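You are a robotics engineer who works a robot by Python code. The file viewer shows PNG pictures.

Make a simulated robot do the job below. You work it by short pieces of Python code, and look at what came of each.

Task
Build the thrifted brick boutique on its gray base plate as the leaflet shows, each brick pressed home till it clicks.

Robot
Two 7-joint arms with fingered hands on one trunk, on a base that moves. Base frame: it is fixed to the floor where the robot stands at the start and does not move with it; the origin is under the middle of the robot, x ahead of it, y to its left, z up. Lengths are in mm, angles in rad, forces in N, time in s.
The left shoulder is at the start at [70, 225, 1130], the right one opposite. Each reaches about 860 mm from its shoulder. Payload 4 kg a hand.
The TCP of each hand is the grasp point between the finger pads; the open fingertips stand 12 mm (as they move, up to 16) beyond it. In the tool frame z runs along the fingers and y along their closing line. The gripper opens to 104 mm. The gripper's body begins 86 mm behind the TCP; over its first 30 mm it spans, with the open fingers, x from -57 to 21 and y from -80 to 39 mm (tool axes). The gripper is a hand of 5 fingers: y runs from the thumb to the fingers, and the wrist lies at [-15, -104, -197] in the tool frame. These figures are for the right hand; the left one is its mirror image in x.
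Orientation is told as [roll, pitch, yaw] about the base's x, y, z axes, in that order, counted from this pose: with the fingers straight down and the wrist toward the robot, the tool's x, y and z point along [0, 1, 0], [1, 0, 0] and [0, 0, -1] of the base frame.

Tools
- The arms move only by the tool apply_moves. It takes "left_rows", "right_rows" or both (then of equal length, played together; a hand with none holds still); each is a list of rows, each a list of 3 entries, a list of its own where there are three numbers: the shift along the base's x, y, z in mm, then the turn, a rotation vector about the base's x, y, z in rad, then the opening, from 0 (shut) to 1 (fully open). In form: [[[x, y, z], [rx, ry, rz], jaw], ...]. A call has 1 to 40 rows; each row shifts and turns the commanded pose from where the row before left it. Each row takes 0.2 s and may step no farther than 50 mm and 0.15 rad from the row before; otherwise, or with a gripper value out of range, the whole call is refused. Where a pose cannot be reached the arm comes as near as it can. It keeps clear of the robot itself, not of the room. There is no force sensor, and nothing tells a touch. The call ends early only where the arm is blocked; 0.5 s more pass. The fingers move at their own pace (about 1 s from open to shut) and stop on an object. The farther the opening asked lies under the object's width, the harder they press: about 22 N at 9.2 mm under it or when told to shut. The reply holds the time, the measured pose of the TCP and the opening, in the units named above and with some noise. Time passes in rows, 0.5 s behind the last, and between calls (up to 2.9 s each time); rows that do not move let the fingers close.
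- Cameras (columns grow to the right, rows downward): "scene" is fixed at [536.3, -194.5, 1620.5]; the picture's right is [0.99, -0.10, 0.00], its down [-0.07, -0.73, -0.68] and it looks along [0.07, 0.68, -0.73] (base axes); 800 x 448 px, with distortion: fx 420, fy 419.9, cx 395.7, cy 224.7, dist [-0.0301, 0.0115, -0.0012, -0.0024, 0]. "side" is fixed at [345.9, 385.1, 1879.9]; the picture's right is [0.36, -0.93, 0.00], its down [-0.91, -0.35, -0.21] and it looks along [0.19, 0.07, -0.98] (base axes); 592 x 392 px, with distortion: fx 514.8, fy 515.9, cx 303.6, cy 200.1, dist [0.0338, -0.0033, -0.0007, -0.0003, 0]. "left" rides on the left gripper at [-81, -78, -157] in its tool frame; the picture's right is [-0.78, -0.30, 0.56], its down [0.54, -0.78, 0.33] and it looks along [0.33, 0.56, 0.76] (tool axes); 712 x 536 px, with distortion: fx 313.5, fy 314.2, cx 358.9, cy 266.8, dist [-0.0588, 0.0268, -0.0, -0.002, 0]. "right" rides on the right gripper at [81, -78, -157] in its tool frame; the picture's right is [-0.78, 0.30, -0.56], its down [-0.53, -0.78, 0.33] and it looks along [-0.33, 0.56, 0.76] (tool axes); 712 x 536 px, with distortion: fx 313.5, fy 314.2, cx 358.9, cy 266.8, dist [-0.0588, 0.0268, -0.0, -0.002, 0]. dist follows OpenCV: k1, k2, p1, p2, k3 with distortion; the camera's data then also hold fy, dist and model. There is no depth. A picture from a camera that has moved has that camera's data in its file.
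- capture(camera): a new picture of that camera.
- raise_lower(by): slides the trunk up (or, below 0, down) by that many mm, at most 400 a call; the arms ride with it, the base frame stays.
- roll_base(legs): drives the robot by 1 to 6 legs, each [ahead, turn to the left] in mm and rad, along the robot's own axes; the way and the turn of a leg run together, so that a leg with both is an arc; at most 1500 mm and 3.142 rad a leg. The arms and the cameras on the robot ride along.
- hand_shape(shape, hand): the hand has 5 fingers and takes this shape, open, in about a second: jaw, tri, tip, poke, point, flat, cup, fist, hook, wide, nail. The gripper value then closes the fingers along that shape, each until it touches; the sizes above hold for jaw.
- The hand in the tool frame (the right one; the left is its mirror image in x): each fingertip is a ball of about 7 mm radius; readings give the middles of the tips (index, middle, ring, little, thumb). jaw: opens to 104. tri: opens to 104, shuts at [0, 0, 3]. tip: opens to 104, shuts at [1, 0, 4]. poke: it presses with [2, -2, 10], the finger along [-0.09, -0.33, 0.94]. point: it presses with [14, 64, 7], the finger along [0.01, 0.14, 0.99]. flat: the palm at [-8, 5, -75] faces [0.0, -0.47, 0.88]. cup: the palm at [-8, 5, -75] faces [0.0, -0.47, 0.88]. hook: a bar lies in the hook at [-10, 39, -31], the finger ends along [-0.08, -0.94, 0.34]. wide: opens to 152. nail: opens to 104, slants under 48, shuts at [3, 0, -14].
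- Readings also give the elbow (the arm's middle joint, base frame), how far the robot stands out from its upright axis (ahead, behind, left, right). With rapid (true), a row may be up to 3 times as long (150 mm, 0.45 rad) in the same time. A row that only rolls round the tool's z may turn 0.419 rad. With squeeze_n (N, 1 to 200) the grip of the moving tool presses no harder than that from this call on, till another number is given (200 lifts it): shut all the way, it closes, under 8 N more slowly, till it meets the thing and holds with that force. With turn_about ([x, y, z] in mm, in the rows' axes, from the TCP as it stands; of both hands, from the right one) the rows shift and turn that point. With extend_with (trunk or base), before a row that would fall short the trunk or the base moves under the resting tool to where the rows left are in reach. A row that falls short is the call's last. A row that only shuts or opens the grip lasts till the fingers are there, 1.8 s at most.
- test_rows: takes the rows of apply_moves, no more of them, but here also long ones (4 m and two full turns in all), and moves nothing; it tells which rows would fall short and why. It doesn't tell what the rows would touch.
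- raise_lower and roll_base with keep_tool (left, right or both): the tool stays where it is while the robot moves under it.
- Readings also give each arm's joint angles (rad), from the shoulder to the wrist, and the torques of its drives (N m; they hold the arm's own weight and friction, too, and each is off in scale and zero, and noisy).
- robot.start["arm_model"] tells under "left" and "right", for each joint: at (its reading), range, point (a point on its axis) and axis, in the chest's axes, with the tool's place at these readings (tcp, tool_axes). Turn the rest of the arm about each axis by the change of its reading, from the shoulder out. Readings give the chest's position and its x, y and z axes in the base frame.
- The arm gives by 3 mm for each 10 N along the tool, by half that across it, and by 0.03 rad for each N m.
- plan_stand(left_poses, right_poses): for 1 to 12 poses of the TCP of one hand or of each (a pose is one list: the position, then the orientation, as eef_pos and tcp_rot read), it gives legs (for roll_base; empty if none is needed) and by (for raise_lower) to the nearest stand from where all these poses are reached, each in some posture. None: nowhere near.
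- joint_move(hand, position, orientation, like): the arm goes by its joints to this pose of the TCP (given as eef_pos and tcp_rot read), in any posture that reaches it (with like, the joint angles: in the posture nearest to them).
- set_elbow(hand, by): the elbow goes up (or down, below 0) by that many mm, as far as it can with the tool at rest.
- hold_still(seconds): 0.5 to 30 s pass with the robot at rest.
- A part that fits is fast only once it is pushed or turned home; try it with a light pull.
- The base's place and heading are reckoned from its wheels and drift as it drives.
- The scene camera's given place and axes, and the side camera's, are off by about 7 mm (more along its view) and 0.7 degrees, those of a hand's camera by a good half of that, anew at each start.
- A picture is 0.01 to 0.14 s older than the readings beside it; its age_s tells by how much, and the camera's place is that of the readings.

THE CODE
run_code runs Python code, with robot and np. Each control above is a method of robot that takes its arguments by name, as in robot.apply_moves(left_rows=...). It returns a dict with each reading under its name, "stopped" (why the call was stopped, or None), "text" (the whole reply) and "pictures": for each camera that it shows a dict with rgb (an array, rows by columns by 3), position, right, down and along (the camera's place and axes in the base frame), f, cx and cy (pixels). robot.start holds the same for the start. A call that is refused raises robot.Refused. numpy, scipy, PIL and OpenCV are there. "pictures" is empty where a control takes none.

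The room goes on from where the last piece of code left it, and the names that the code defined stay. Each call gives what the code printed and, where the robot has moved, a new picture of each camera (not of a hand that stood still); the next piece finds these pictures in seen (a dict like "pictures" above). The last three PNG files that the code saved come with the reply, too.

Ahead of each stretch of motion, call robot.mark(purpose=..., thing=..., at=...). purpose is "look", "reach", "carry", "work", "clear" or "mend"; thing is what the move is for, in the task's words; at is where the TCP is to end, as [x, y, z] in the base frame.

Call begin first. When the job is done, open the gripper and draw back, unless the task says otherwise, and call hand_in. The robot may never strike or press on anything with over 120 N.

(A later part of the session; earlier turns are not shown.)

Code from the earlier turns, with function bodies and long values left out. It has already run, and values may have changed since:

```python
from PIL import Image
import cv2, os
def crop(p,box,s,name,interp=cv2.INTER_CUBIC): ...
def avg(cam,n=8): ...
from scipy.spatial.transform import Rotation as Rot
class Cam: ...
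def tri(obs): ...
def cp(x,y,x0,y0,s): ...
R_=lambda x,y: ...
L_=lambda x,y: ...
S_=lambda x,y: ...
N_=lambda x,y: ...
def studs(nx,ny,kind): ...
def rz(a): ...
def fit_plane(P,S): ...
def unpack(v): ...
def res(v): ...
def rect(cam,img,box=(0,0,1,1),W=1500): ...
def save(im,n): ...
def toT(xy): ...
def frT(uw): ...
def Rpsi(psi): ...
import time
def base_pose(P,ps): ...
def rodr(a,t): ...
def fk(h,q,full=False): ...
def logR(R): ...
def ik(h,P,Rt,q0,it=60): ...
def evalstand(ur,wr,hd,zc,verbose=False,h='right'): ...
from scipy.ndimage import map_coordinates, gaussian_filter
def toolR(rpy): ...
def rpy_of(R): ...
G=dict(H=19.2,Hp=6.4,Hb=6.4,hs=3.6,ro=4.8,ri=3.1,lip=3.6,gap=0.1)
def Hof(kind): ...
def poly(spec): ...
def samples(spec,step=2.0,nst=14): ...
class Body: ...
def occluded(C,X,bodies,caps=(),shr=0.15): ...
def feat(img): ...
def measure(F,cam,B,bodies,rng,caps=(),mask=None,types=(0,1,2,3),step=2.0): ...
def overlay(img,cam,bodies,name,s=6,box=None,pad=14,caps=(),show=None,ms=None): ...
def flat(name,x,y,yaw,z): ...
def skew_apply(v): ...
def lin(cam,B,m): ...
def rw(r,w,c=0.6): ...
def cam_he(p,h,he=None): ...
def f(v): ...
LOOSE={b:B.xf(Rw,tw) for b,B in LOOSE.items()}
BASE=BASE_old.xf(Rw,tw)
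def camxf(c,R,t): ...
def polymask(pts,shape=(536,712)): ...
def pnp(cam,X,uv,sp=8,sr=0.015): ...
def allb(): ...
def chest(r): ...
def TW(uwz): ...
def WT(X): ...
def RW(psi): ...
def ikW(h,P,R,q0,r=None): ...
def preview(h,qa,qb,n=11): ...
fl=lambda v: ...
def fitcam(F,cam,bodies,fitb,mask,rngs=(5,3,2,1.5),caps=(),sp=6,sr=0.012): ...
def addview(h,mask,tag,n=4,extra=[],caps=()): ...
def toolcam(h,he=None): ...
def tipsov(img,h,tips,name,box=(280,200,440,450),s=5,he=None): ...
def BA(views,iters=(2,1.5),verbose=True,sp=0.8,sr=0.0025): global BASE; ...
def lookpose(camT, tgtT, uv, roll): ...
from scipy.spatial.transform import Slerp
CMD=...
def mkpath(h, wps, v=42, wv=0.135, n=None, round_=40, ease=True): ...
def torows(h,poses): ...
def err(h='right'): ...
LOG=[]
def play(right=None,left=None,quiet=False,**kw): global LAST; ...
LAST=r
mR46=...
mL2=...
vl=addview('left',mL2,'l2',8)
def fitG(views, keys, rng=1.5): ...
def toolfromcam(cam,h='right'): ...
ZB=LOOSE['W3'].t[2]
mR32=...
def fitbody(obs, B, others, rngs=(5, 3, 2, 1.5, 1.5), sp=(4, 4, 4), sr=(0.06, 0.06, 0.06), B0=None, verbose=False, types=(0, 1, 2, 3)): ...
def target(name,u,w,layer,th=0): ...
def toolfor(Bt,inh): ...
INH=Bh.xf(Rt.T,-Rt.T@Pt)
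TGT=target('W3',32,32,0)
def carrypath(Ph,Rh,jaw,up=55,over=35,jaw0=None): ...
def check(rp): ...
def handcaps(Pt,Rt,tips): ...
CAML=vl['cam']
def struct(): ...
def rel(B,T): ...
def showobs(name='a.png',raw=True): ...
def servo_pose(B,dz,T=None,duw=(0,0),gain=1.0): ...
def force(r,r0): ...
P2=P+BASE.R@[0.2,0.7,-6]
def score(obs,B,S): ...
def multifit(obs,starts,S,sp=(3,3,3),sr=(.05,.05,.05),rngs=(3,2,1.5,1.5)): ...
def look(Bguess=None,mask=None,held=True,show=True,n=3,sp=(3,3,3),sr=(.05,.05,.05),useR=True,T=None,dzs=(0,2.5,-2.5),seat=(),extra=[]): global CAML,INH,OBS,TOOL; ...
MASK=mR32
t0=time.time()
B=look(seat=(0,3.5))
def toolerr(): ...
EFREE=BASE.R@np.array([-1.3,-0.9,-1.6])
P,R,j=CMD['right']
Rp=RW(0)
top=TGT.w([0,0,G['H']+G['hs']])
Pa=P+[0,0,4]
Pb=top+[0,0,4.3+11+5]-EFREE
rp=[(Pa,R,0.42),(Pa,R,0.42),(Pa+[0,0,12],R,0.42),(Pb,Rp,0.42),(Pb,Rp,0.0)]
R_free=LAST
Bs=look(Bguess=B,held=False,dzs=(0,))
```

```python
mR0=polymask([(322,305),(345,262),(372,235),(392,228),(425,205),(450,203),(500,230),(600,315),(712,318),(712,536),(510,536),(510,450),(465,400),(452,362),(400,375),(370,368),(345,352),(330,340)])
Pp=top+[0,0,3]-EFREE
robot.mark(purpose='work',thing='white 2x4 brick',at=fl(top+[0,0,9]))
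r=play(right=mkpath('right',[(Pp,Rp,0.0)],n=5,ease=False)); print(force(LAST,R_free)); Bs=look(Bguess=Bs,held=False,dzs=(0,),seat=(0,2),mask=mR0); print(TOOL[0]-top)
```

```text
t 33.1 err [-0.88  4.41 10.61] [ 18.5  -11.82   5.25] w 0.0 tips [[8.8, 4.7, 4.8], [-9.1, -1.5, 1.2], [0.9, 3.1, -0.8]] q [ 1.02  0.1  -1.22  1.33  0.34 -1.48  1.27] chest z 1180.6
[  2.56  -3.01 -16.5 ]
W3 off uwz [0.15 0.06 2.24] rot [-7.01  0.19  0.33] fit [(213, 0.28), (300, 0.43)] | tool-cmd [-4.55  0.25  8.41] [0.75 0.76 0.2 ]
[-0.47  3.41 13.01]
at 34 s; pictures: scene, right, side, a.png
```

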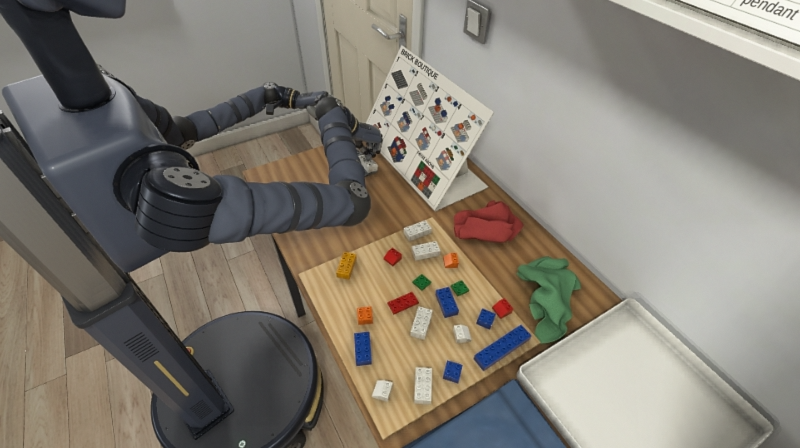

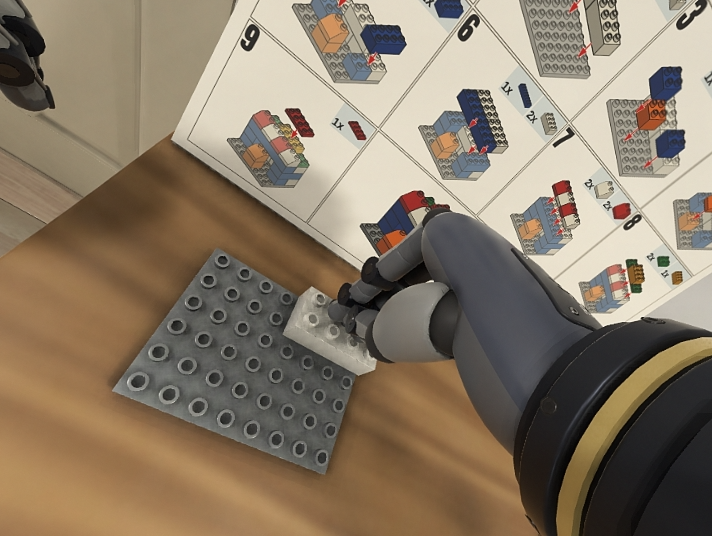

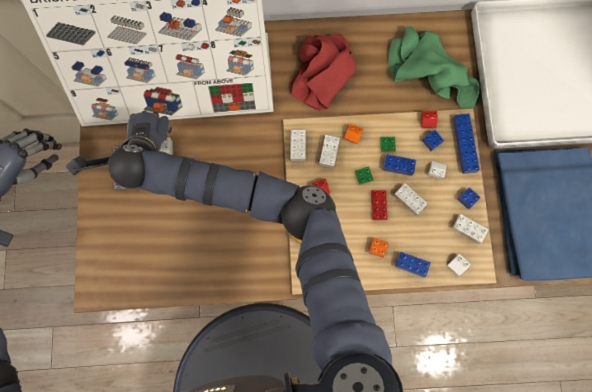

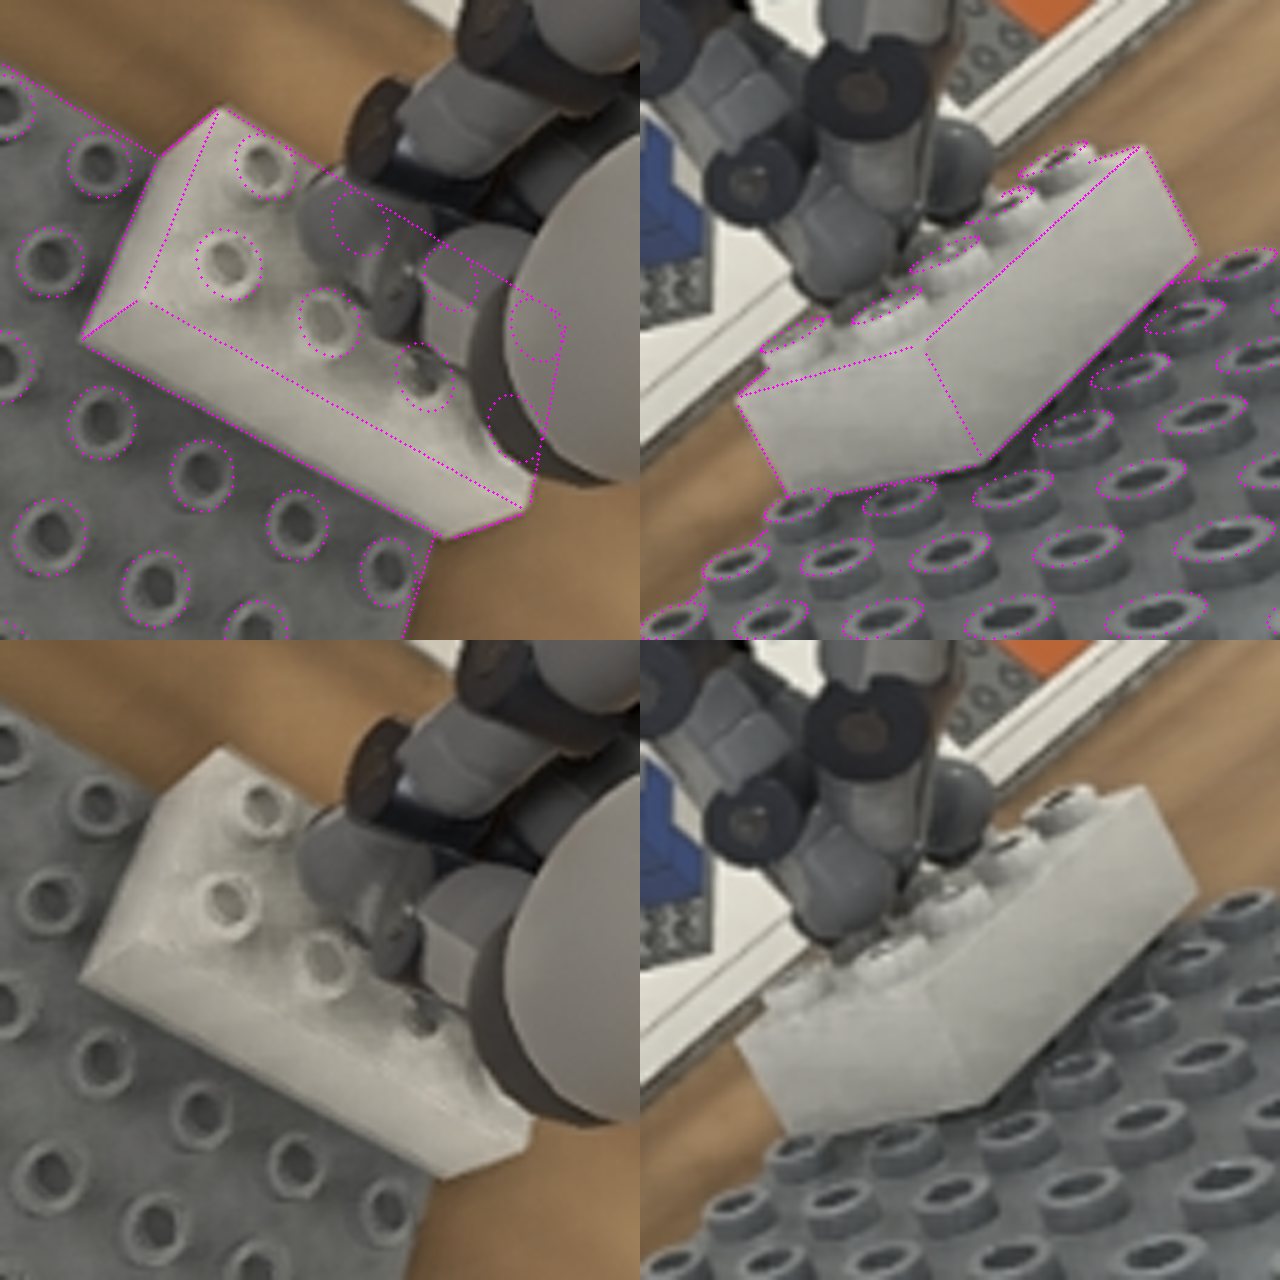

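```python
P,R,j=CMD['right']; P2=P+BASE.R@[2,-7,-3]
r=play(right=mkpath('right',[(P2,R,0.0)],n=4,ease=False)); print(force(LAST,R_free)); Bs=look(Bguess=Bs,held=False,dzs=(0,),seat=(0,2,4),mask=mR0); print(BASE.R.T@(TOOL[0]-top))
```

```text
t 36.8 err [ 1.23  4.89 13.11] [ 23.4  -12.71   0.31] w 0.0 tips [[9.7, 4.4, 3.7], [-10.1, -7.9, -1.8], [-0.4, 7.2, -1.3]] q [ 1.01  0.11 -1.23  1.36  0.33 -1.48  1.29] chest z 1180.5
[  4.2   -6.41 -19.48]
W3 off uwz [0.3  0.33 0.37] rot [ 0.65 -0.74  0.19] fit [(225, 0.16), (304, 0.28)] | tool-cmd [-5.01  2.56 10.8 ] [1.07 0.99 0.11]
[-1.71 -3.54 12.4 ]
at 37 s; pictures: scene, right, side, a.png
```

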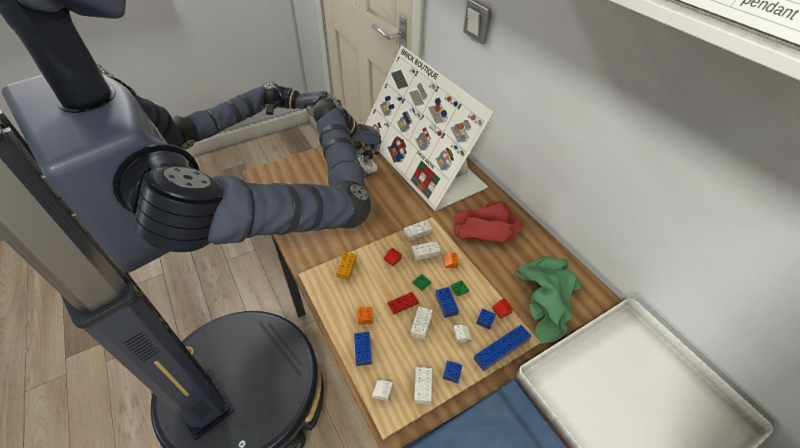

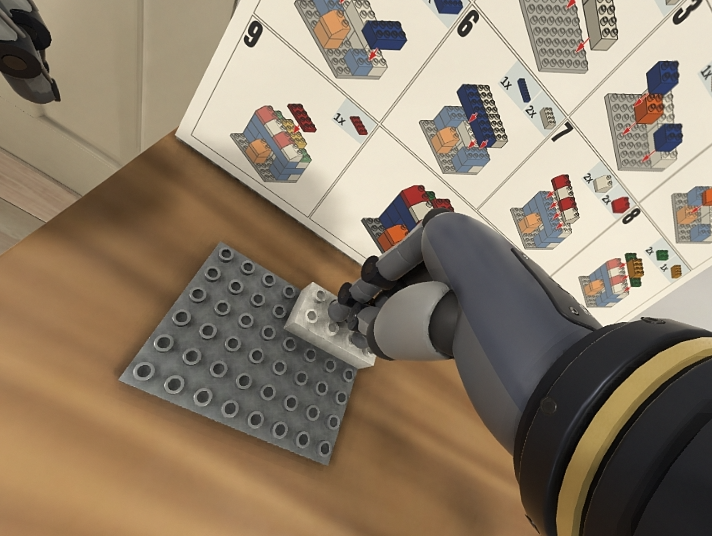

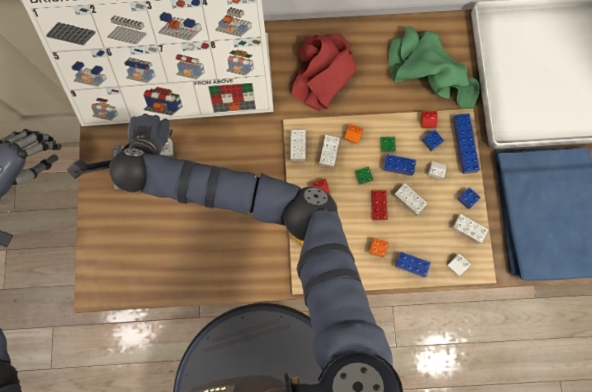

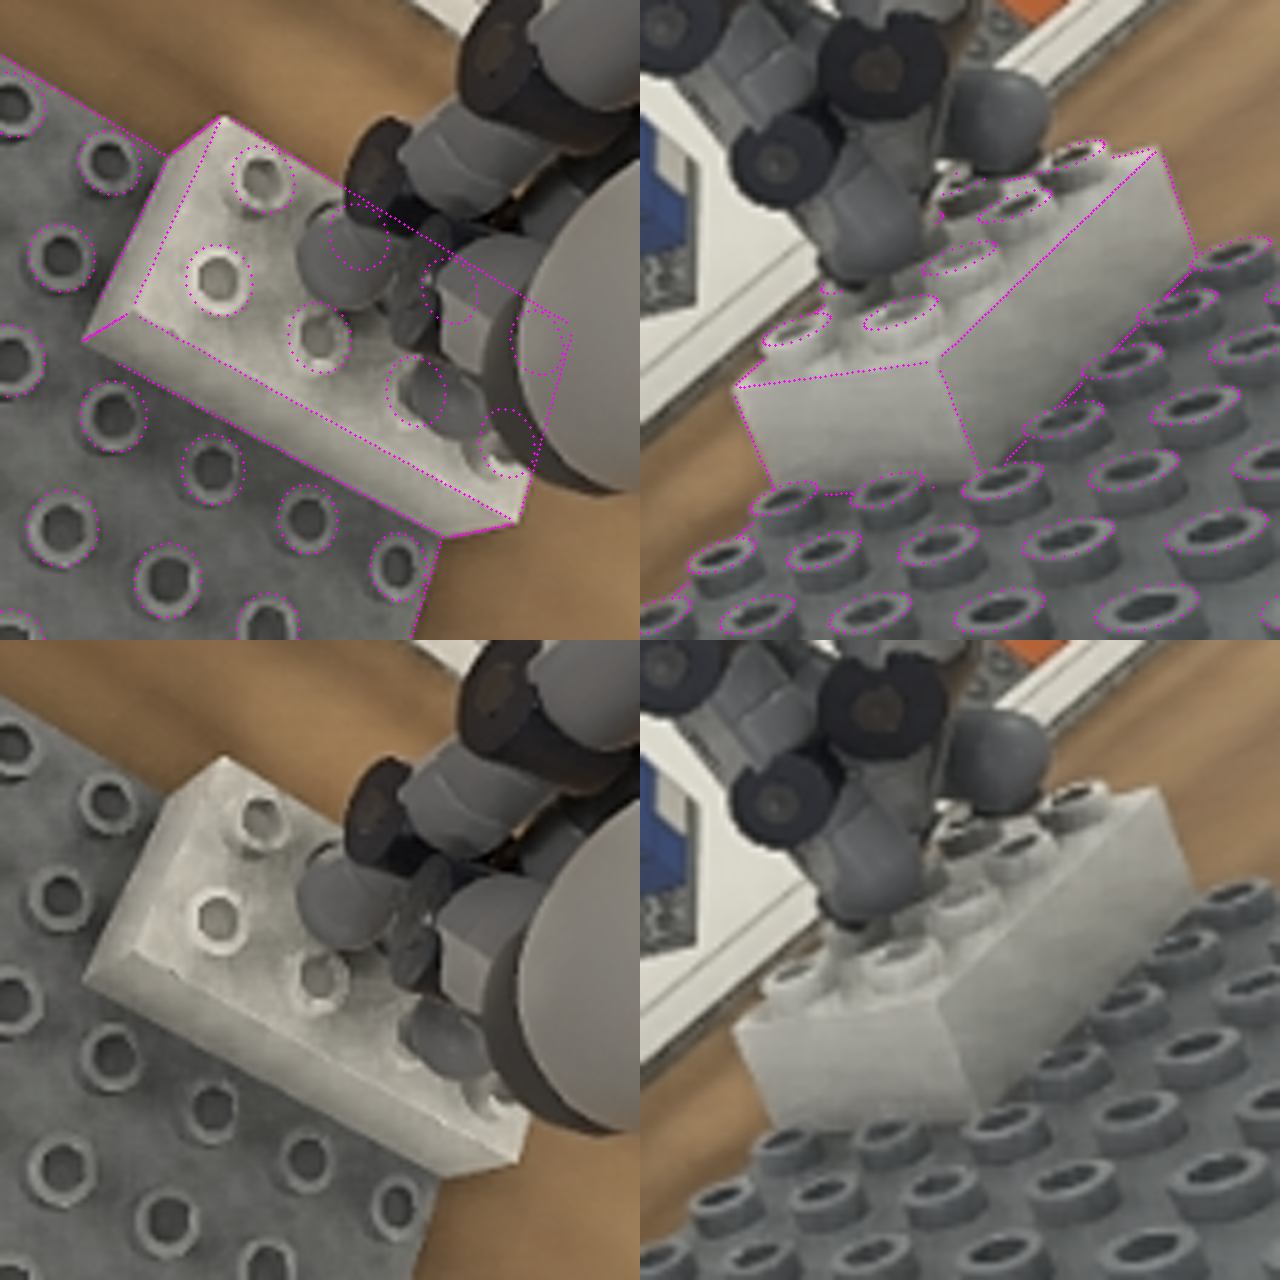

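```python
P2=top+BASE.R@[10,-1,18]-EFREE
P,R,j=CMD['right']
r=play(right=[(P+[0,0,9],R,0.0),(P2-BASE.R@[6,2,1],R,0.05),(P2,R,0.1),(P2,R,0.1)]); R_free=LAST
Bs=look(Bguess=Bs,held=False,dzs=(0,),seat=(0,),mask=mR0,n=6); print(BASE.R.T@(TOOL[0]-top))
```

```text
t 40.8 err [-0.26  0.26 -0.59] [0.89 0.46 0.14] w 4.7 tips [[8.6, 4.8, 2.2], [-10.0, -4.6, -5.2], [0.9, 6.6, -2.6]] q [ 1.03  0.13 -1.23  1.38  0.37 -1.5   1.27] chest z 1181.6
W3 off uwz [-1.78 -1.45  1.25] rot [0.74 2.83 0.52] fit [(236, 0.28), (254, 0.7)] | tool-cmd [-2.67 -0.3   4.71] [0.2  0.29 0.09]
[ 8.63 -0.4  24.31]
at 41 s; pictures: scene, right, side, a.png
```

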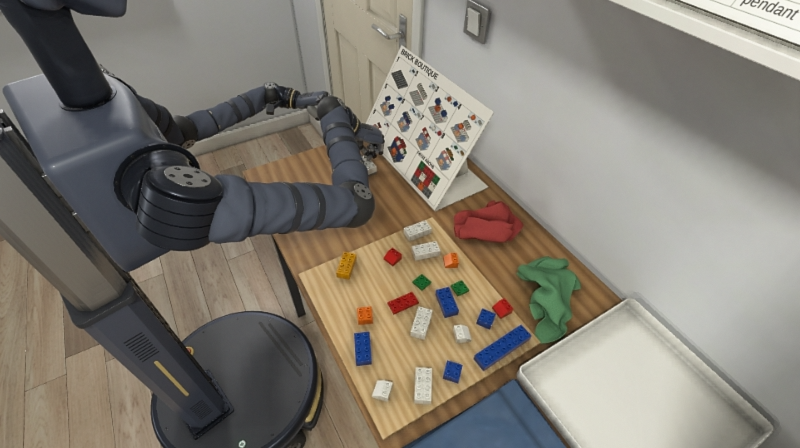

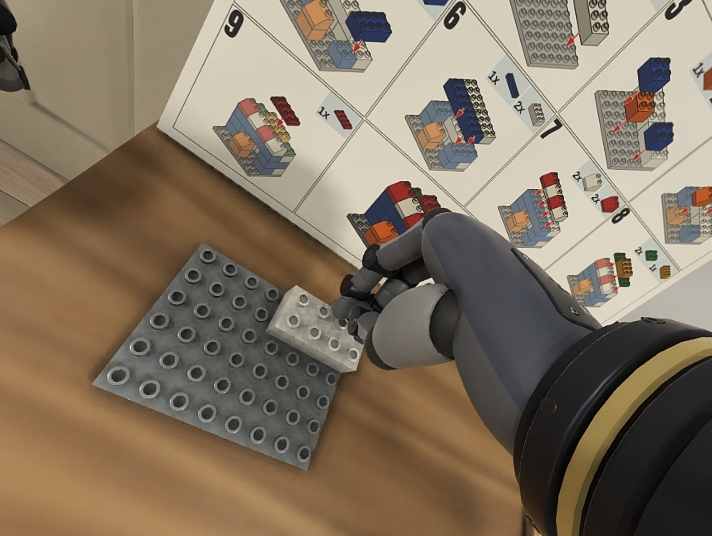

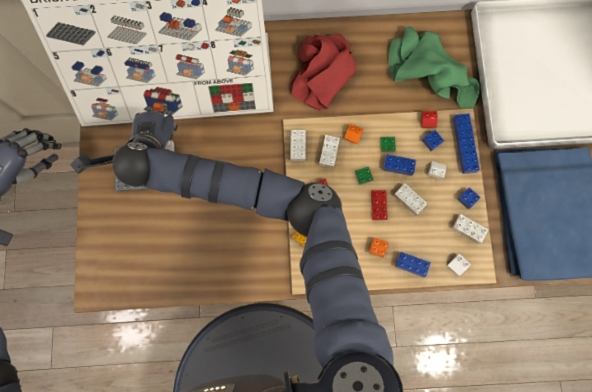

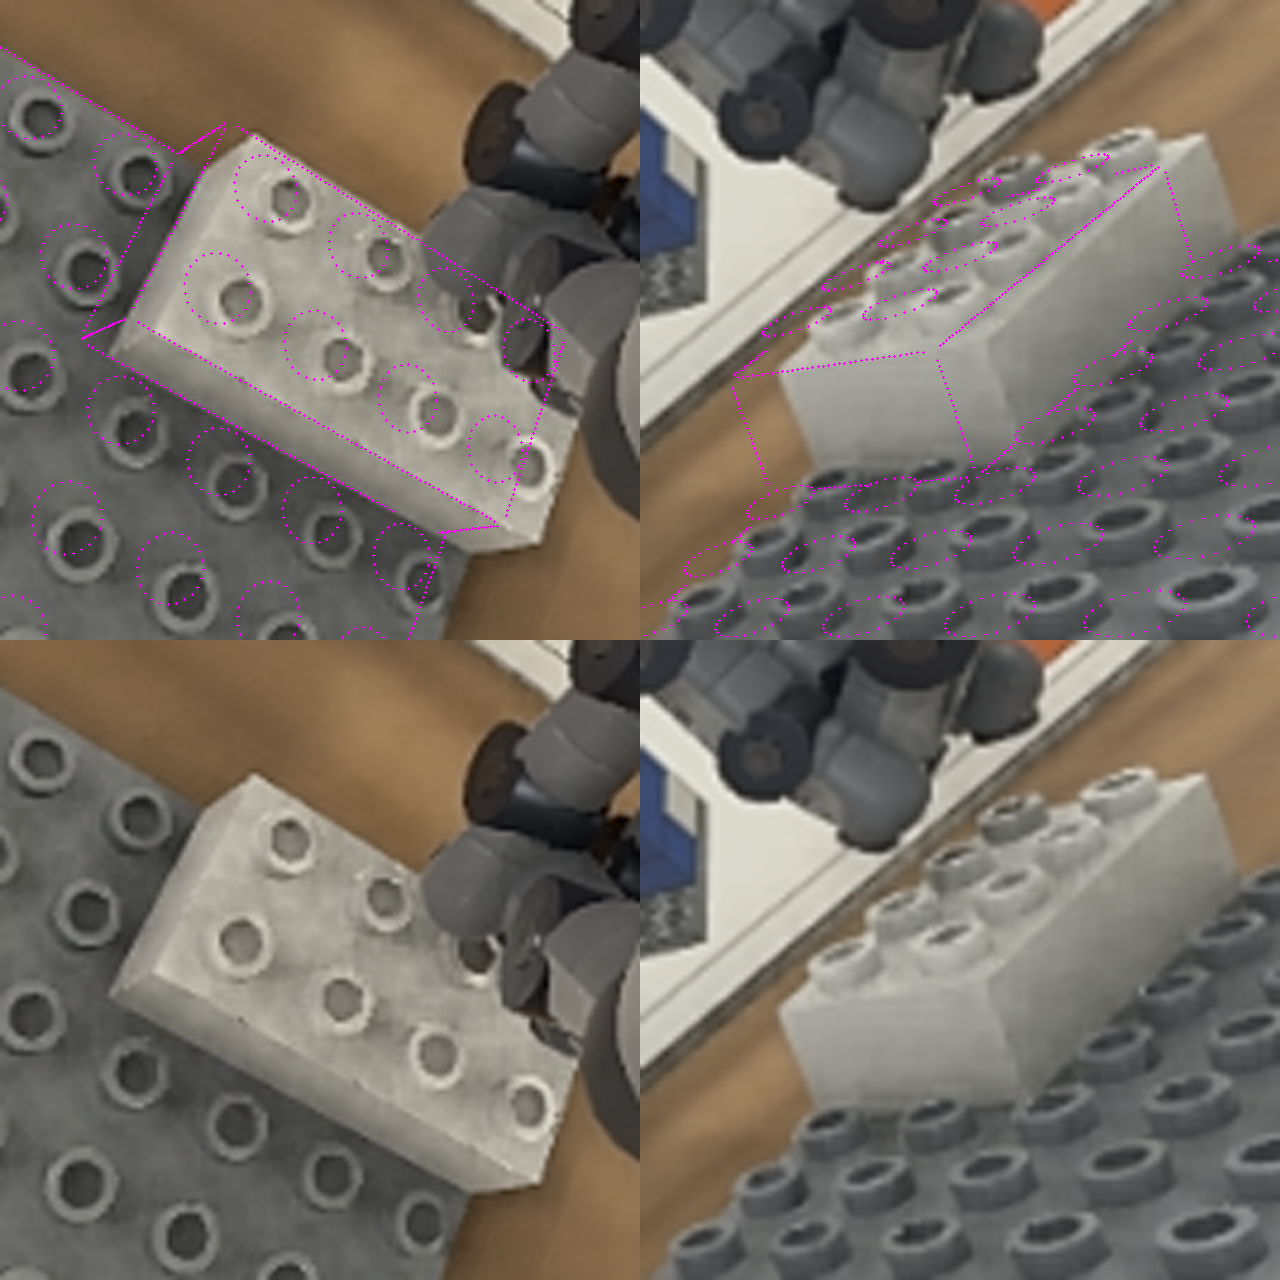

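```python
CAML0=OBS['cl'] if False else None
# world pose of the resting left camera: from the calibration view
CAML0=vl['cam']; CAML=CAML0
PREL={}   # placed bricks: name -> (u,w,layer,theta)
def struct(): return [BASE]+[target(n,*a) for n,a in PREL.items()]
TSPEC=('W3',32,32,0,0)
def fitgroup(obs,bodies,extra,rngs=(3,2,1.5)):
    # planar rigid fit of the whole build; returns (R,t) applied
    Rr=np.eye(3); tt=np.zeros(3)
    for rng in rngs:
        bs=[b.xf(Rr,tt) for b in bodies]
        ms=[(cam,i,measure(F,cam,b,bs+extra,rng,caps,mask)) for F,cam,mask,caps in obs for i,b in enumerate(bs)]
        for it in range(3):
            bs=[b.xf(Rr,tt) for b in bodies]; c=bs[0].t; Hh=np.diag([.02,.02,30.]); g=np.zeros(3)
            for cam,i,m in ms:
                if m is None or len(m['w'])==0: continue
                r,Jb,Jc=lin(cam,bs[i],m); w=rw(r,m['w'],max(.5,rng/3)); o=bs[i].t-c
                J=np.c_[Jb[:,0],Jb[:,1],Jb[:,5]-Jb[:,0]*o[1]+Jb[:,1]*o[0]]*w[:,None]; Hh+=J.T@J; g+=J.T@(r*w)
            d=-np.linalg.solve(Hh,g); dR=rz(d[2]); Rr=dR@Rr; tt=dR@(tt-c)+c+[d[0],d[1],0]
    return Rr,tt
def gradmag(F):
    gx=np.gradient(F,axis=2); gy=np.gradient(F,axis=1); return gx,gy
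def coarse(obs,bodies,extra,span=10,aspan=5):
    # directional edge-strength search over planar motions of the build
    data=[]
    for F,cam,mask,caps in obs:
        gx,gy=gradmag(np.stack([gaussian_filter(f,0.7) for f in F])); Ws=[];Ns=[];Ty=[]
        for b in bodies:
            m=measure(F,cam,b,bodies+extra,2,caps,mask,types=(0,1),step=2.5)
            if m is None or len(m['w'])==0: continue
            Ws.append(b.w(m['X'])); Ns.append(m['n']); Ty.append(m['ty'])
        if Ws: data.append((cam,gx,gy,np.vstack(Ws),np.vstack(Ns),np.concatenate(Ty)))
    c=bodies[0].t; best=[]
    gr=np.arange(-span,span+.1,1.0); D=np.array([[x,y,0] for x in gr for y in gr])
    for a in np.radians(np.arange(-aspan,aspan+.1,1.0)):
        tot=np.zeros(len(D))
        for cam,gx,gy,W,N,Ty in data:
            Wr=(W-c)@rz(a).T+c; uv=np.rint(cam.proj(Wr[None]+D[:,None])).astype(int); x=np.clip(uv[...,0],0,711); y=np.clip(uv[...,1],0,535)
            g=gx[:,y,x]*N[:,0]+gy[:,y,x]*N[:,1]
            s=np.where(Ty==1,np.clip(g.sum(0)/1.73,-12,12)*0.6,np.minimum(np.sqrt((g*g).sum(0)),15)); tot+=s.sum(1)
        i=tot.argmax(); best.append((tot[i],a,D[i]))
    s,a,d=max(best,key=lambda x:x[0]); return rz(a),c-rz(a)@c+d
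def setbase(Rr,tt):
    global BASE,TGT
    old=BASE; BASE=BASE.xf(Rr,tt); TGT=target(*TSPEC); return old.R.T@(BASE.t-old.t),BASE.ang()[2]-old.ang()[2]
def grab(mask,n=3,B=None,search=False,withB=False):
    global CAML,TOOL
    pr=avg('right',n); pl=avg('left',n); Fr=feat(pr['f32']); Fl=feat(pl['f32'])
    cr=cam_he(pr,'right'); Pt,Rt=toolfromcam(cr); caps=handcaps(Pt,Rt,LAST['right_fingertips'])
    ex=[] if B is None else [B]; S=[b for b in struct() if B is None or b.name!=B.name]; b0=BASE
    obsL=[(Fl,CAML0,mL2,caps)]
    if search:
        setbase(*coarse(obsL+[(Fr,cr,mask,())],S,ex)); S=[b for b in struct() if B is None or b.name!=B.name]
    setbase(*fitgroup(obsL,S,ex,(2.5,1.5,1.2)))
    mv=(b0.R.T@(BASE.t-b0.t),BASE.ang()[2]-b0.ang()[2])
    S=[b for b in struct() if B is None or b.name!=B.name]
    if B is not None and withB: B=B.xf(BASE.R@b0.R.T,BASE.t-BASE.R@b0.R.T@b0.t); ex=[B]
    cr=fitcam(Fr,cr,S+ex,S,mask,(3,2,1.5,1.5),sp=2,sr=0.005); TOOL=toolfromcam(cr); caps=handcaps(*TOOL,LAST['right_fingertips'])
    CAML=fitcam(Fl,CAML0,S+ex,S,mL2,(1.5,1.2),caps=caps,sp=1.0,sr=0.004)
    def q(F,c,mk,cp_):
        ms=[measure(F,c,b,S+ex,2,cp_,mk) for b in S]; o=np.concatenate([m['off'] for m in ms if m is not None]+[[9]]); return len(o),round(float(np.median(np.abs(o))),2)
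    print(f'plate moved {mv[0][:2]} {mv[1]:.2f} fitR {q(Fr,cr,mask,())} fitL {q(Fl,CAML,mL2,caps)}')
    return dict(pr=pr,pl=pl,Fr=Fr,Fl=Fl,cr=cr,cl=CAML,caps=caps,mask=mask,S=S,B=B)
def look(Bguess=None,mask=None,held=True,show=True,n=3,sp=(3,3,3),sr=(.05,.05,.05),useR=True,useL=True,dzs=(0,2.5,-2.5),seat=(),extra=[],search=False):
    global INH,OBS
    mask=MASK if mask is None else mask
    if Bguess is None:
        Pt,Rt=np.array(LAST['right_eef_pos']),toolR(LAST['right_tcp_rot']); B=INH.xf(Rt,Pt)
    else: B=Bguess
    o=grab(mask,n,B,search,withB=Bguess is not None); Pt,Rt=TOOL; S=o['S']; T=TGT
    B=INH.xf(Rt,Pt) if Bguess is None else o['B']
    obs=([(o['Fr'],o['cr'],mask,())] if useR else [])+([(o['Fl'],o['cl'],mL2,o['caps'])] if useL else [])
    B=multifit(obs,[B.moved(np.array([0,0,dz]),[0,0,0]) for dz in dzs]+[T.moved(np.array([0,0,dz]),[0,0,0]) for dz in seat]+extra,S,sp,sr)
    if held: INH=B.xf(Rt.T,-Rt.T@Pt)
    d,a=rel(B,T); print(f'{B.name} off uwz {d} rot {a} fit {B.q} | tool-cmd {BASE.R.T@(Pt-CMD["right"][0])} {np.degrees(BASE.R.T@logR(Rt@CMD["right"][1].T))}'+(f' inh {INH.t} {INH.ang()}' if held else ''))
    o['B']=B; OBS=o
    if show: showobs()
    return B
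BASE0=BASE
Bs=look(Bguess=TGT,held=False,dzs=(0,1.5),mask=mR0,n=6,search=True)
```

```text
plate moved [ 2.44 -4.66] -0.25 fitR (1357, 0.25) fitL (1278, 0.23)
W3 off uwz [0.21 0.25 0.06] rot [ 0.47 -0.19  0.21] fit [(322, 0.19), (385, 0.26)] | tool-cmd [-2.17 -1.25 -1.99] [-0.13  0.08  0.08]
at 41 s; pictures: a.png
```

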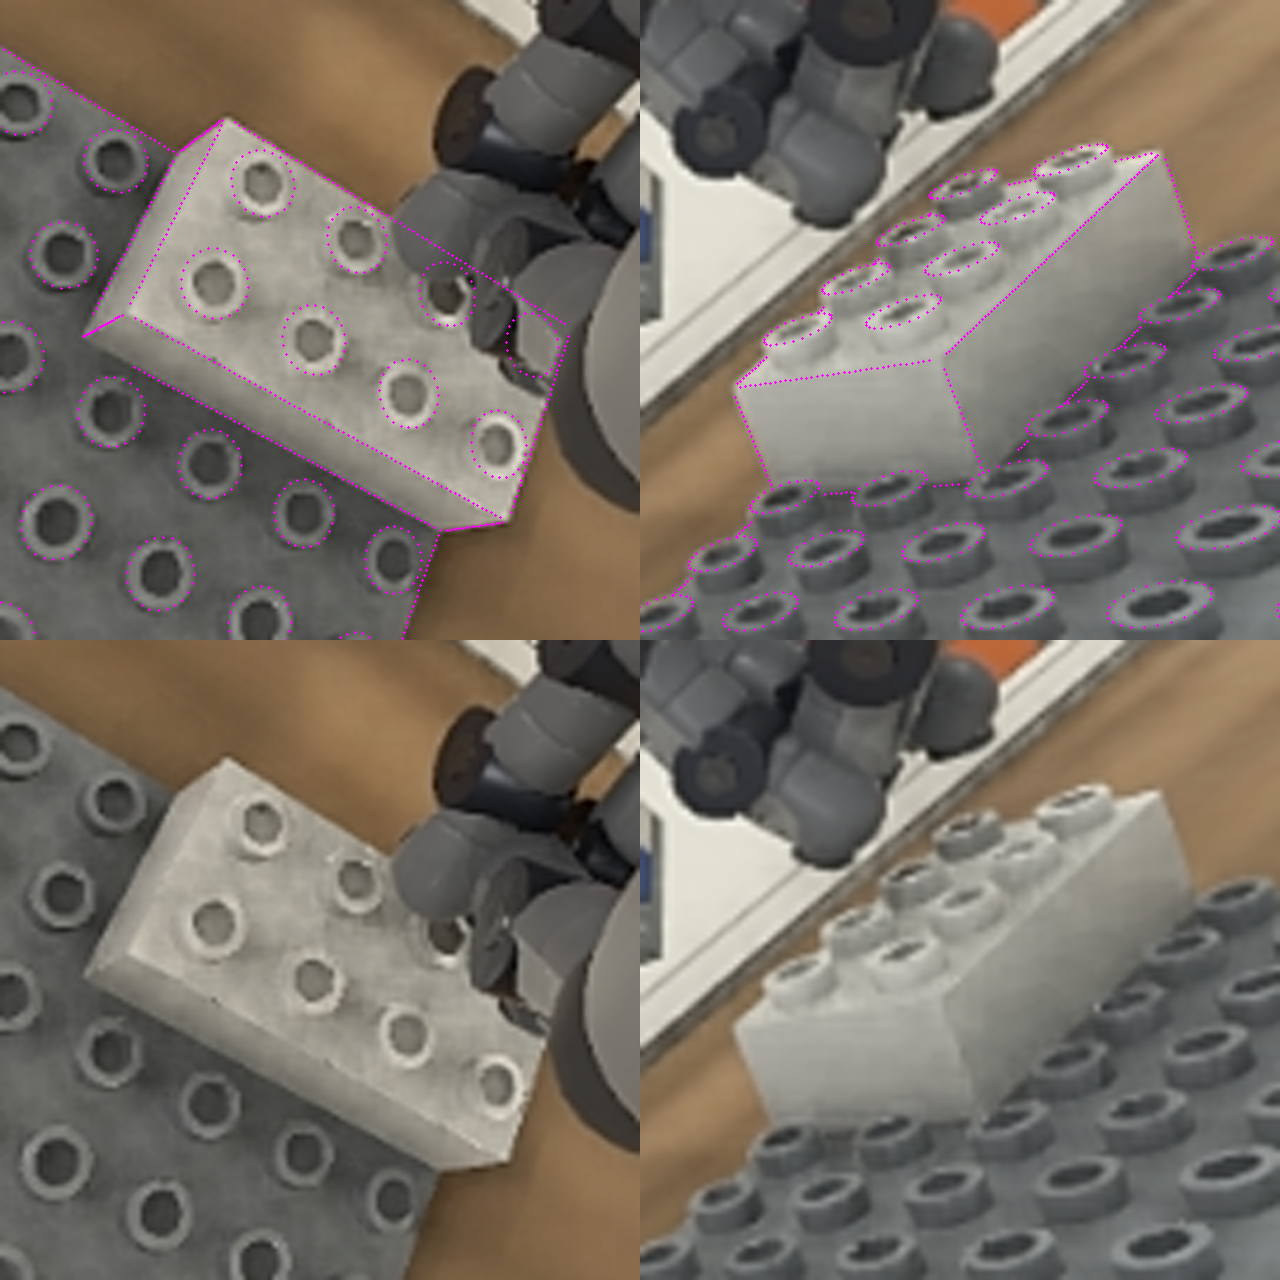

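```python
PREL['W3']=(32,32,0,0)
def gripR(name,psi_want,along='short'):
    B=LOOSE[name]; th=B.ang()[2]-BASE.ang()[2]+(0 if along=='short' else 90)
    per=90 if (B.spec[0]==B.spec[1] and B.spec[2]!='s') else 180
    psi=psi_want+((th-psi_want+per/2)%per-per/2); return RW(psi),psi
def gopick(name,psi,along='short',zt=17.5,jo=0.46,dxy=(0,0),up=45,over=40,run=True,Rtilt=np.eye(3),stop=0):
    B=LOOSE[name]; Rg,ps=gripR(name,psi,along); Rg=Rg@Rtilt; Pg=B.t+[0,0,zt+stop]+Rg@[dxy[0],dxy[1],0]
    rp=carrypath(Pg,Rg,jo,up=up,over=over)
    print(name,'psi',round(ps,1),'rows',len(rp),'at',WT(Pg))
    if not check(rp): return None
    if run:
        robot.mark(purpose='reach',thing=THING[name],at=fl(Pg-[0,0,stop])); play(right=rp)
    return rp
THING={**{f'W{i}':'white 2x4 brick' for i in range(1,6)},'B4a':'blue 2x4 brick','B4b':'blue 2x4 brick','B8':'blue 2x8 brick','B2a':'blue 2x2 brick','B2b':'blue 2x2 brick','O2':'orange 2x2 brick','Y':'yellow 2x4 brick','OS':'orange slope brick','RSa':'red slope brick','RSb':'red slope brick','WSa':'white slope brick','WSb':'white slope brick','Ga':'green 2x2 plate','Gb':'green 2x2 plate','RP':'red 2x4 plate'}
def carrypath(Ph,Rh,jaw,up=55,over=35,jaw0=None):
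    P0,R0_,j0=CMD['right']; zt=max(P0[2]+up,Ph[2]+over)
    d=Ph-P0; d[2]=0; L=np.linalg.norm(d); d/=L
    sl=Slerp([0,1],Rot.from_matrix([R0_,Rh])); j0=j0 if jaw0 is None else jaw0
    wps=[(P0+[0,0,up*0.7],R0_,j0),(np.r_[(P0+d*min(40,L*.2))[:2],zt],sl(0.08).as_matrix(),j0+(jaw-j0)*.3),(np.r_[(Ph-d*min(40,L*.2))[:2],zt],sl(0.93).as_matrix(),jaw),(Ph+[0,0,over*0.7],Rh,jaw)]
    a=mkpath('right',wps+[(Ph+[0,0,over*0.3],Rh,jaw)],round_=22)
    return a+[(Ph+[0,0,over*0.1],Rh,jaw),(Ph,Rh,jaw)]
rp=gopick('W1',85,stop=28)
o=avg('right',3); F=feat(o['f32']); bl=list(LOOSE.values()); cam=fitcam(F,cam_he(o,'right'),bl,bl,mR46); Pt,Rt=toolfromcam(cam); print('tool-cmd',Pt-CMD['right'][0],logR(Rt@CMD['right'][1].T)*1e3)
overlay(o['rgb'],cam,bl,'a.png',4,(200,200,480,480))
```

```text
W1 psi 84.3 rows 16 at [334.81  13.83 853.19]
t 44.3 err [ 2.11 -0.22  0.31] [-2.79 -1.09  3.46] w 47.3 tips [[9.3, 31.4, 3.5], [-9.5, 31.1, 3.7], [-0.6, -31.9, 2.7]] q [ 0.91  0.97 -1.01  1.51  1.74 -1.14 -0.98] chest z 1180.1
tool-cmd [ 1.27 -0.03 -0.04] [-2.1   5.77  4.26]
Traceback (most recent call last):
  File "code43", line 25, in <module>
    overlay(o['rgb'],cam,bl,'a.png',4,(200,200,480,480))
    ~~~~~~~^^^^^^^^^^^^^^^^^^^^^^^^^^^^^^^^^^^^^^^^^^^^^
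  File "code15", line 96, in overlay
    for p in pts: cv2.circle(c,(int(round((p[0]-x0+.5)*s-.5)),int(round((p[1]-y0+.5)*s-.5))),1,(255,0,255),-1)
                  ~~~~~~~~~~^^^^^^^^^^^^^^^^^^^^^^^^^^^^^^^^^^^^^^^^^^^^^^^^^^^^^^^^^^^^^^^^^^^^^^^^^^^^^^^^^^
cv2.error: OpenCV(4.12.0) :-1: error: (-5:Bad argument) in function 'circle'
> Overload resolution failed:
>  - Can't parse 'center'. Sequence item with index 0 has a wrong type
>  - Can't parse 'center'. Sequence item with index 0 has a wrong type
at 44 s; pictures: scene, right, side
```

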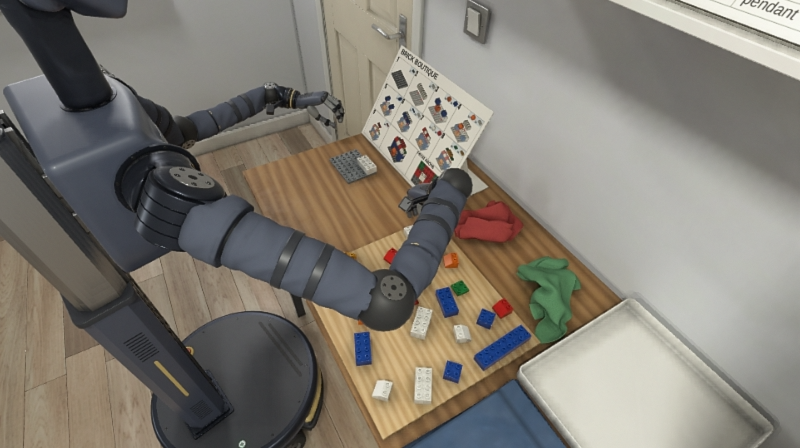

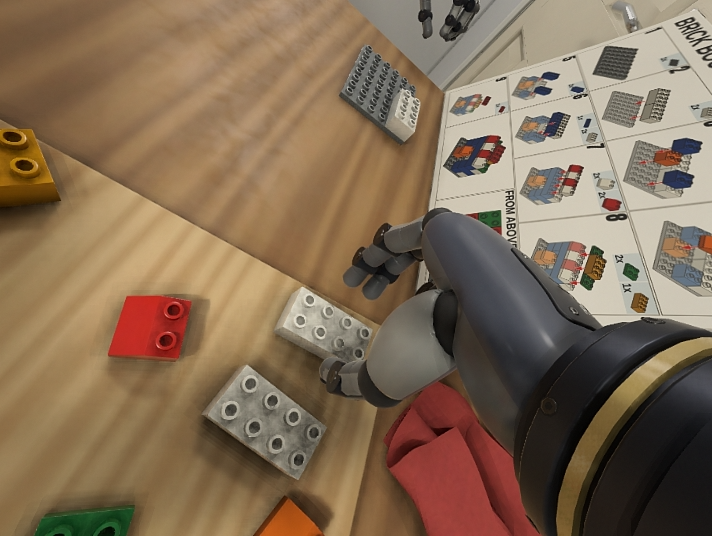

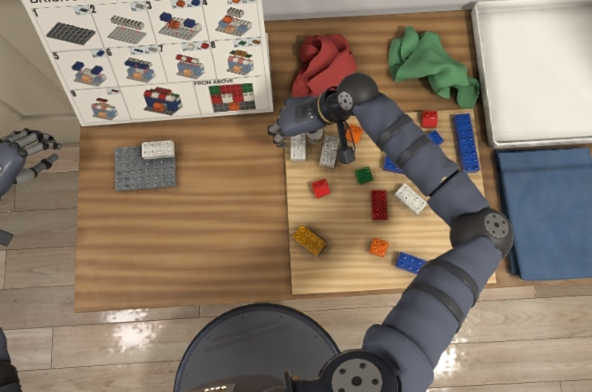

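```python
def overlay(img,cam,bodies,name,s=6,box=None,pad=14,caps=(),show=None):
    show=show or bodies; pts=[]
    for B in show:
        X,Tn,ty=samples(B.spec,0.8,24); W=B.w(X[ty!=1]); q=(W-cam.C)@cam.R.T; W=W[(q[:,2]>20)&(np.hypot(q[:,0],q[:,1])<1.8*q[:,2])]
        if len(W): W=W[~occluded(cam.C,W,[b for b in bodies if np.linalg.norm(b.t-B.t)<170],caps)]
        if len(W): pts.append(cam.proj(W))
    pts=np.vstack(pts)
    if box is None: box=(max(0,int(pts[:,0].min())-pad),max(0,int(pts[:,1].min())-pad),min(img.shape[1],int(pts[:,0].max())+pad),min(img.shape[0],int(pts[:,1].max())+pad))
    x0,y0,x1,y1=box
    if s is None: s=min(10,1100/max(x1-x0,y1-y0))
    c=cv2.resize(np.clip(img[y0:y1,x0:x1],0,255).astype(np.uint8),None,fx=s,fy=s,interpolation=cv2.INTER_CUBIC)
    for p in pts: cv2.circle(c,(int(round((p[0]-x0+.5)*s-.5)),int(round((p[1]-y0+.5)*s-.5))),1,(255,0,255),-1)
    if name: Image.fromarray(c).save(name)
    return c
def sight(name,mask,show=False):
    # brick's pose relative to the tool, from the hand camera, taken as lying flat on the board
    global TOOL
    o=avg('right',3); F=feat(o['f32']); bl=list(LOOSE.values()); cam=fitcam(F,cam_he(o,'right'),bl,bl,mask,(3,2,1.5),sp=2,sr=0.005); TOOL=toolfromcam(cam)
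    B=fitbody([(F,cam,mask,())],LOOSE[name],[b for b in bl if b.name!=name],rngs=(3,2,1.5),sp=(3,3,.01),sr=(1e-4,1e-4,.05))
    print(name,'shift',B.t-LOOSE[name].t,round(B.ang()[2]-LOOSE[name].ang()[2],2),B.q,'tool-cmd',TOOL[0]-CMD['right'][0]); LOOSE[name]=B
    if show: overlay(o['rgb'],cam,bl,'a.png',5,(230,220,450,440))
    return B
def down(name,psi,along='short',zt=17.5,dxy=(0,0),jc=0.0,Rtilt=np.eye(3),**kw):
    global INH
    B=LOOSE[name]; Rg,ps=gripR(name,psi,along); Rg=Rg@Rtilt; Pg=B.t+[0,0,zt]+Rg@[dxy[0],dxy[1],0]
    e=TOOL[0]-CMD['right'][0]; Pc=Pg-0.5*e; j=CMD['right'][2]
    play(right=mkpath('right',[(Pc,Rg,j)],v=16)+[(Pc,Rg,jc)],**kw)
    INH=B.xf(Rg.T,-Rg.T@Pg)
def gripped(name,mask,show=True,sp=(3,3,1.5),sr=(.05,.05,.05)):
    global INH,TOOL
    o=avg('right',3); F=feat(o['f32']); bl=[b for b in LOOSE.values() if b.name!=name]; B=LOOSE[name]
    cam=fitcam(F,cam_he(o,'right'),bl+[B],bl,mask,(3,2,1.5),sp=1.5,sr=0.004); Pt,Rt=TOOL=toolfromcam(cam)
    B=multifit([(F,cam,mask,())],[B.moved(Rt@[0,dy,0],[0,0,0]) for dy in (0,2,-2)],bl,sp,sr); INH=B.xf(Rt.T,-Rt.T@Pt)
    print('gripped',INH,B.q,'lift',round(B.t[2]-ZB,2),'tilt',B.ang()[:2])
    if show:
        a=overlay(255*(o['f32']/255)**.8,cam,bl+[B],None,6,(290,250,410,380)); b=cv2.resize((255*(o['f32']/255)**.8)[250:380,290:410].astype(np.uint8),None,fx=6,fy=6,interpolation=cv2.INTER_CUBIC); Image.fromarray(np.hstack([a,b])).save('a.png')
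    return B
sight('W1',mR46); down('W1',85,jc=0.0); gripped('W1',mR32)
```

```text
W1 shift [ 0.01  0.02 -0.  ] 0.15 [(396, 0.19)] tool-cmd [ 1.24 -0.02 -0.03]
t 46.6 err [1.52 0.54 1.59] [-1.13 -2.59  0.78] w 18.9 tips [[9.0, 17.3, 4.3], [-9.0, 16.5, 5.3], [0.3, -22.9, 3.9]] q [ 0.87  0.95 -1.01  1.47  1.73 -1.1  -1.02] chest z 1179.9
gripped W1 t=[ 0.49 -1.71 19.16] rpy=[-179.88    0.44  179.92] [(298, 0.15)] lift -1.03 tilt [ 0.05 -0.34]
at 47 s; pictures: scene, right, side, a.png
```

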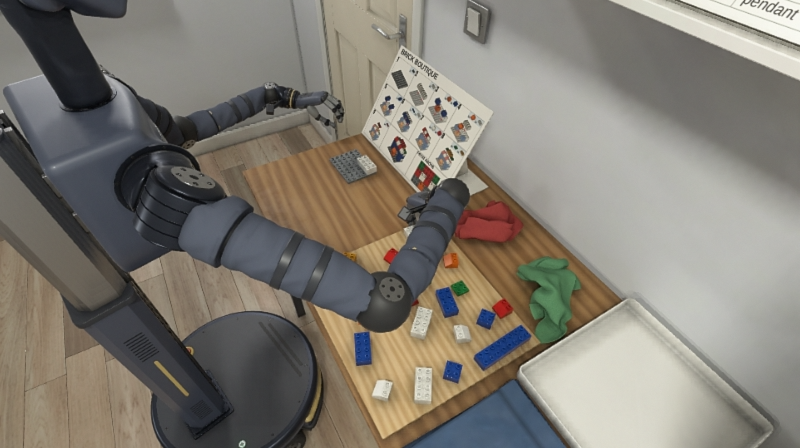

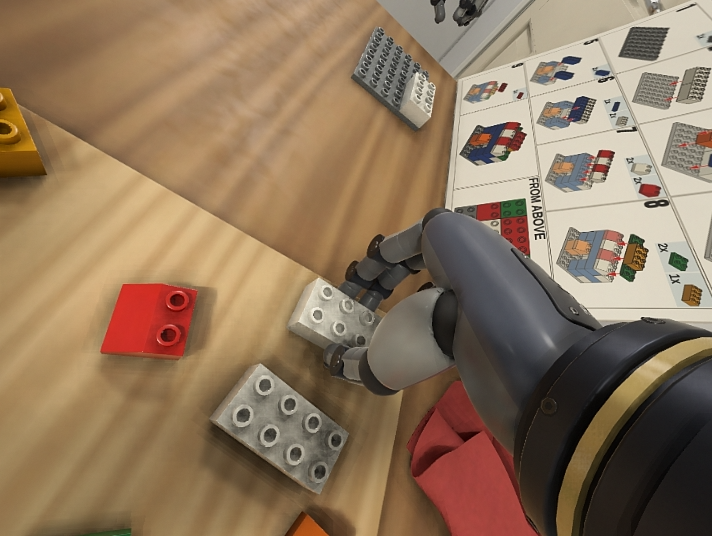

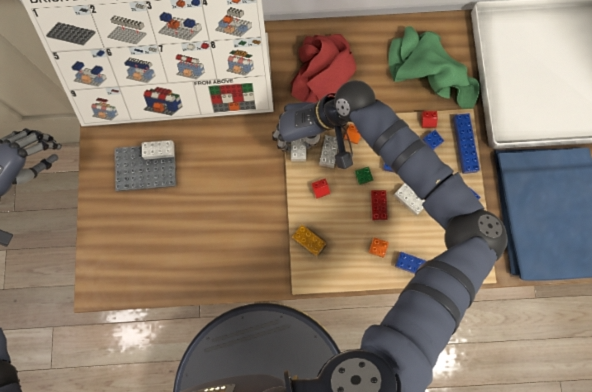

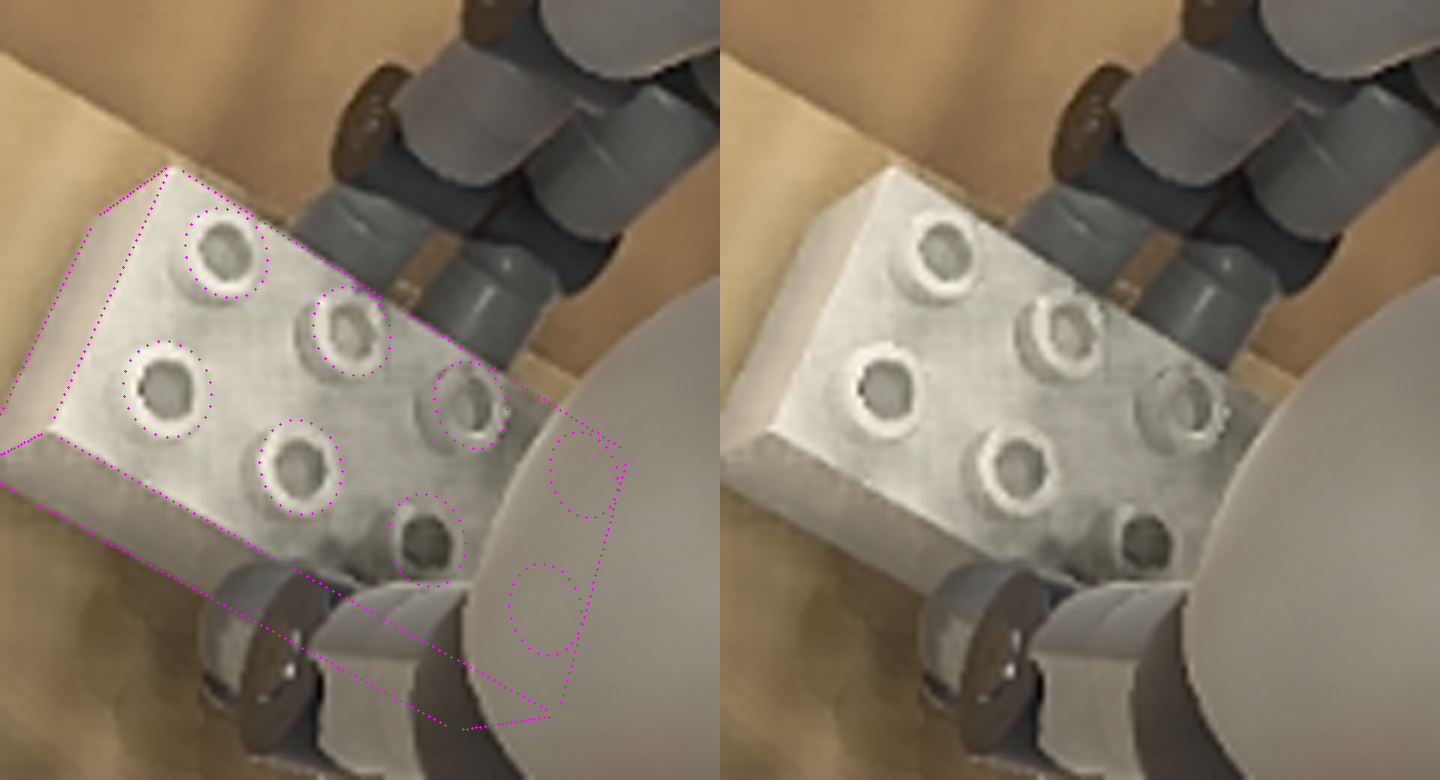

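```python
EF={0:np.array([-1.5,-1.2,-2.0]),90:np.array([-1.5,-1.2,-2.0])}
def hover(name,u,w,layer,psi,ths=(0,180),dz=9,duw=(0,0),up=55,over=35,run=True):
    global TSPEC,TGT
    best=None
    for th in ths:
        T=target(name,u,w,layer,th); P,R=toolfor(T,INH); a=np.linalg.norm(logR(R@RW(psi).T))
        if best is None or a<best[0]: best=(a,th)
    TSPEC=(name,u,w,layer,best[1]); TGT=target(*TSPEC)
    P,R=toolfor(TGT.moved(BASE.R@np.array([duw[0],duw[1],dz]),[0,0,0]),INH); P=P-BASE.R@EF[psi]
    rp=carrypath(P,R,CMD['right'][2],up=up,over=over); print(TSPEC,'rot from nominal',round(np.degrees(best[0]),1),'rows',len(rp))
    if not check(rp): return rp
    if run:
        robot.mark(purpose='carry',thing=THING[name],at=fl(toolfor(TGT,INH)[0])); LOOSE.pop(name,None); play(right=rp)
    return rp
hover('W1',-32,32,0,0,duw=(-3.5,0)); R_free=LAST; B=look()
```

```text
('W1', -32, 32, 0, 0) rot from nominal 0.5 rows 17
t 50.5 err [ 0.61  1.65 -1.35] [ 3.03  3.75 -1.23] w 14.8 tips [[8.4, 13.7, 4.2], [-9.2, 14.0, 5.0], [0.8, -19.6, 3.1]] q [ 1.15 -0.08 -1.41  1.07  0.48 -1.38  1.39] chest z 1179.9
plate moved [0.65 0.25] 0.03 fitR (1147, 0.24) fitL (1301, 0.23)
W1 off uwz [-5.92 -1.51  9.84] rot [-2.26  1.41 -3.06] fit [(302, 0.22), (303, 0.28)] | tool-cmd [-2.04 -1.15 -1.95] [-0.23  0.42 -0.02] inh [ 1.61 -2.98 18.41] [ 178.09   -0.52 -177.05]
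at 51 s; pictures: scene, right, side, a.png
```

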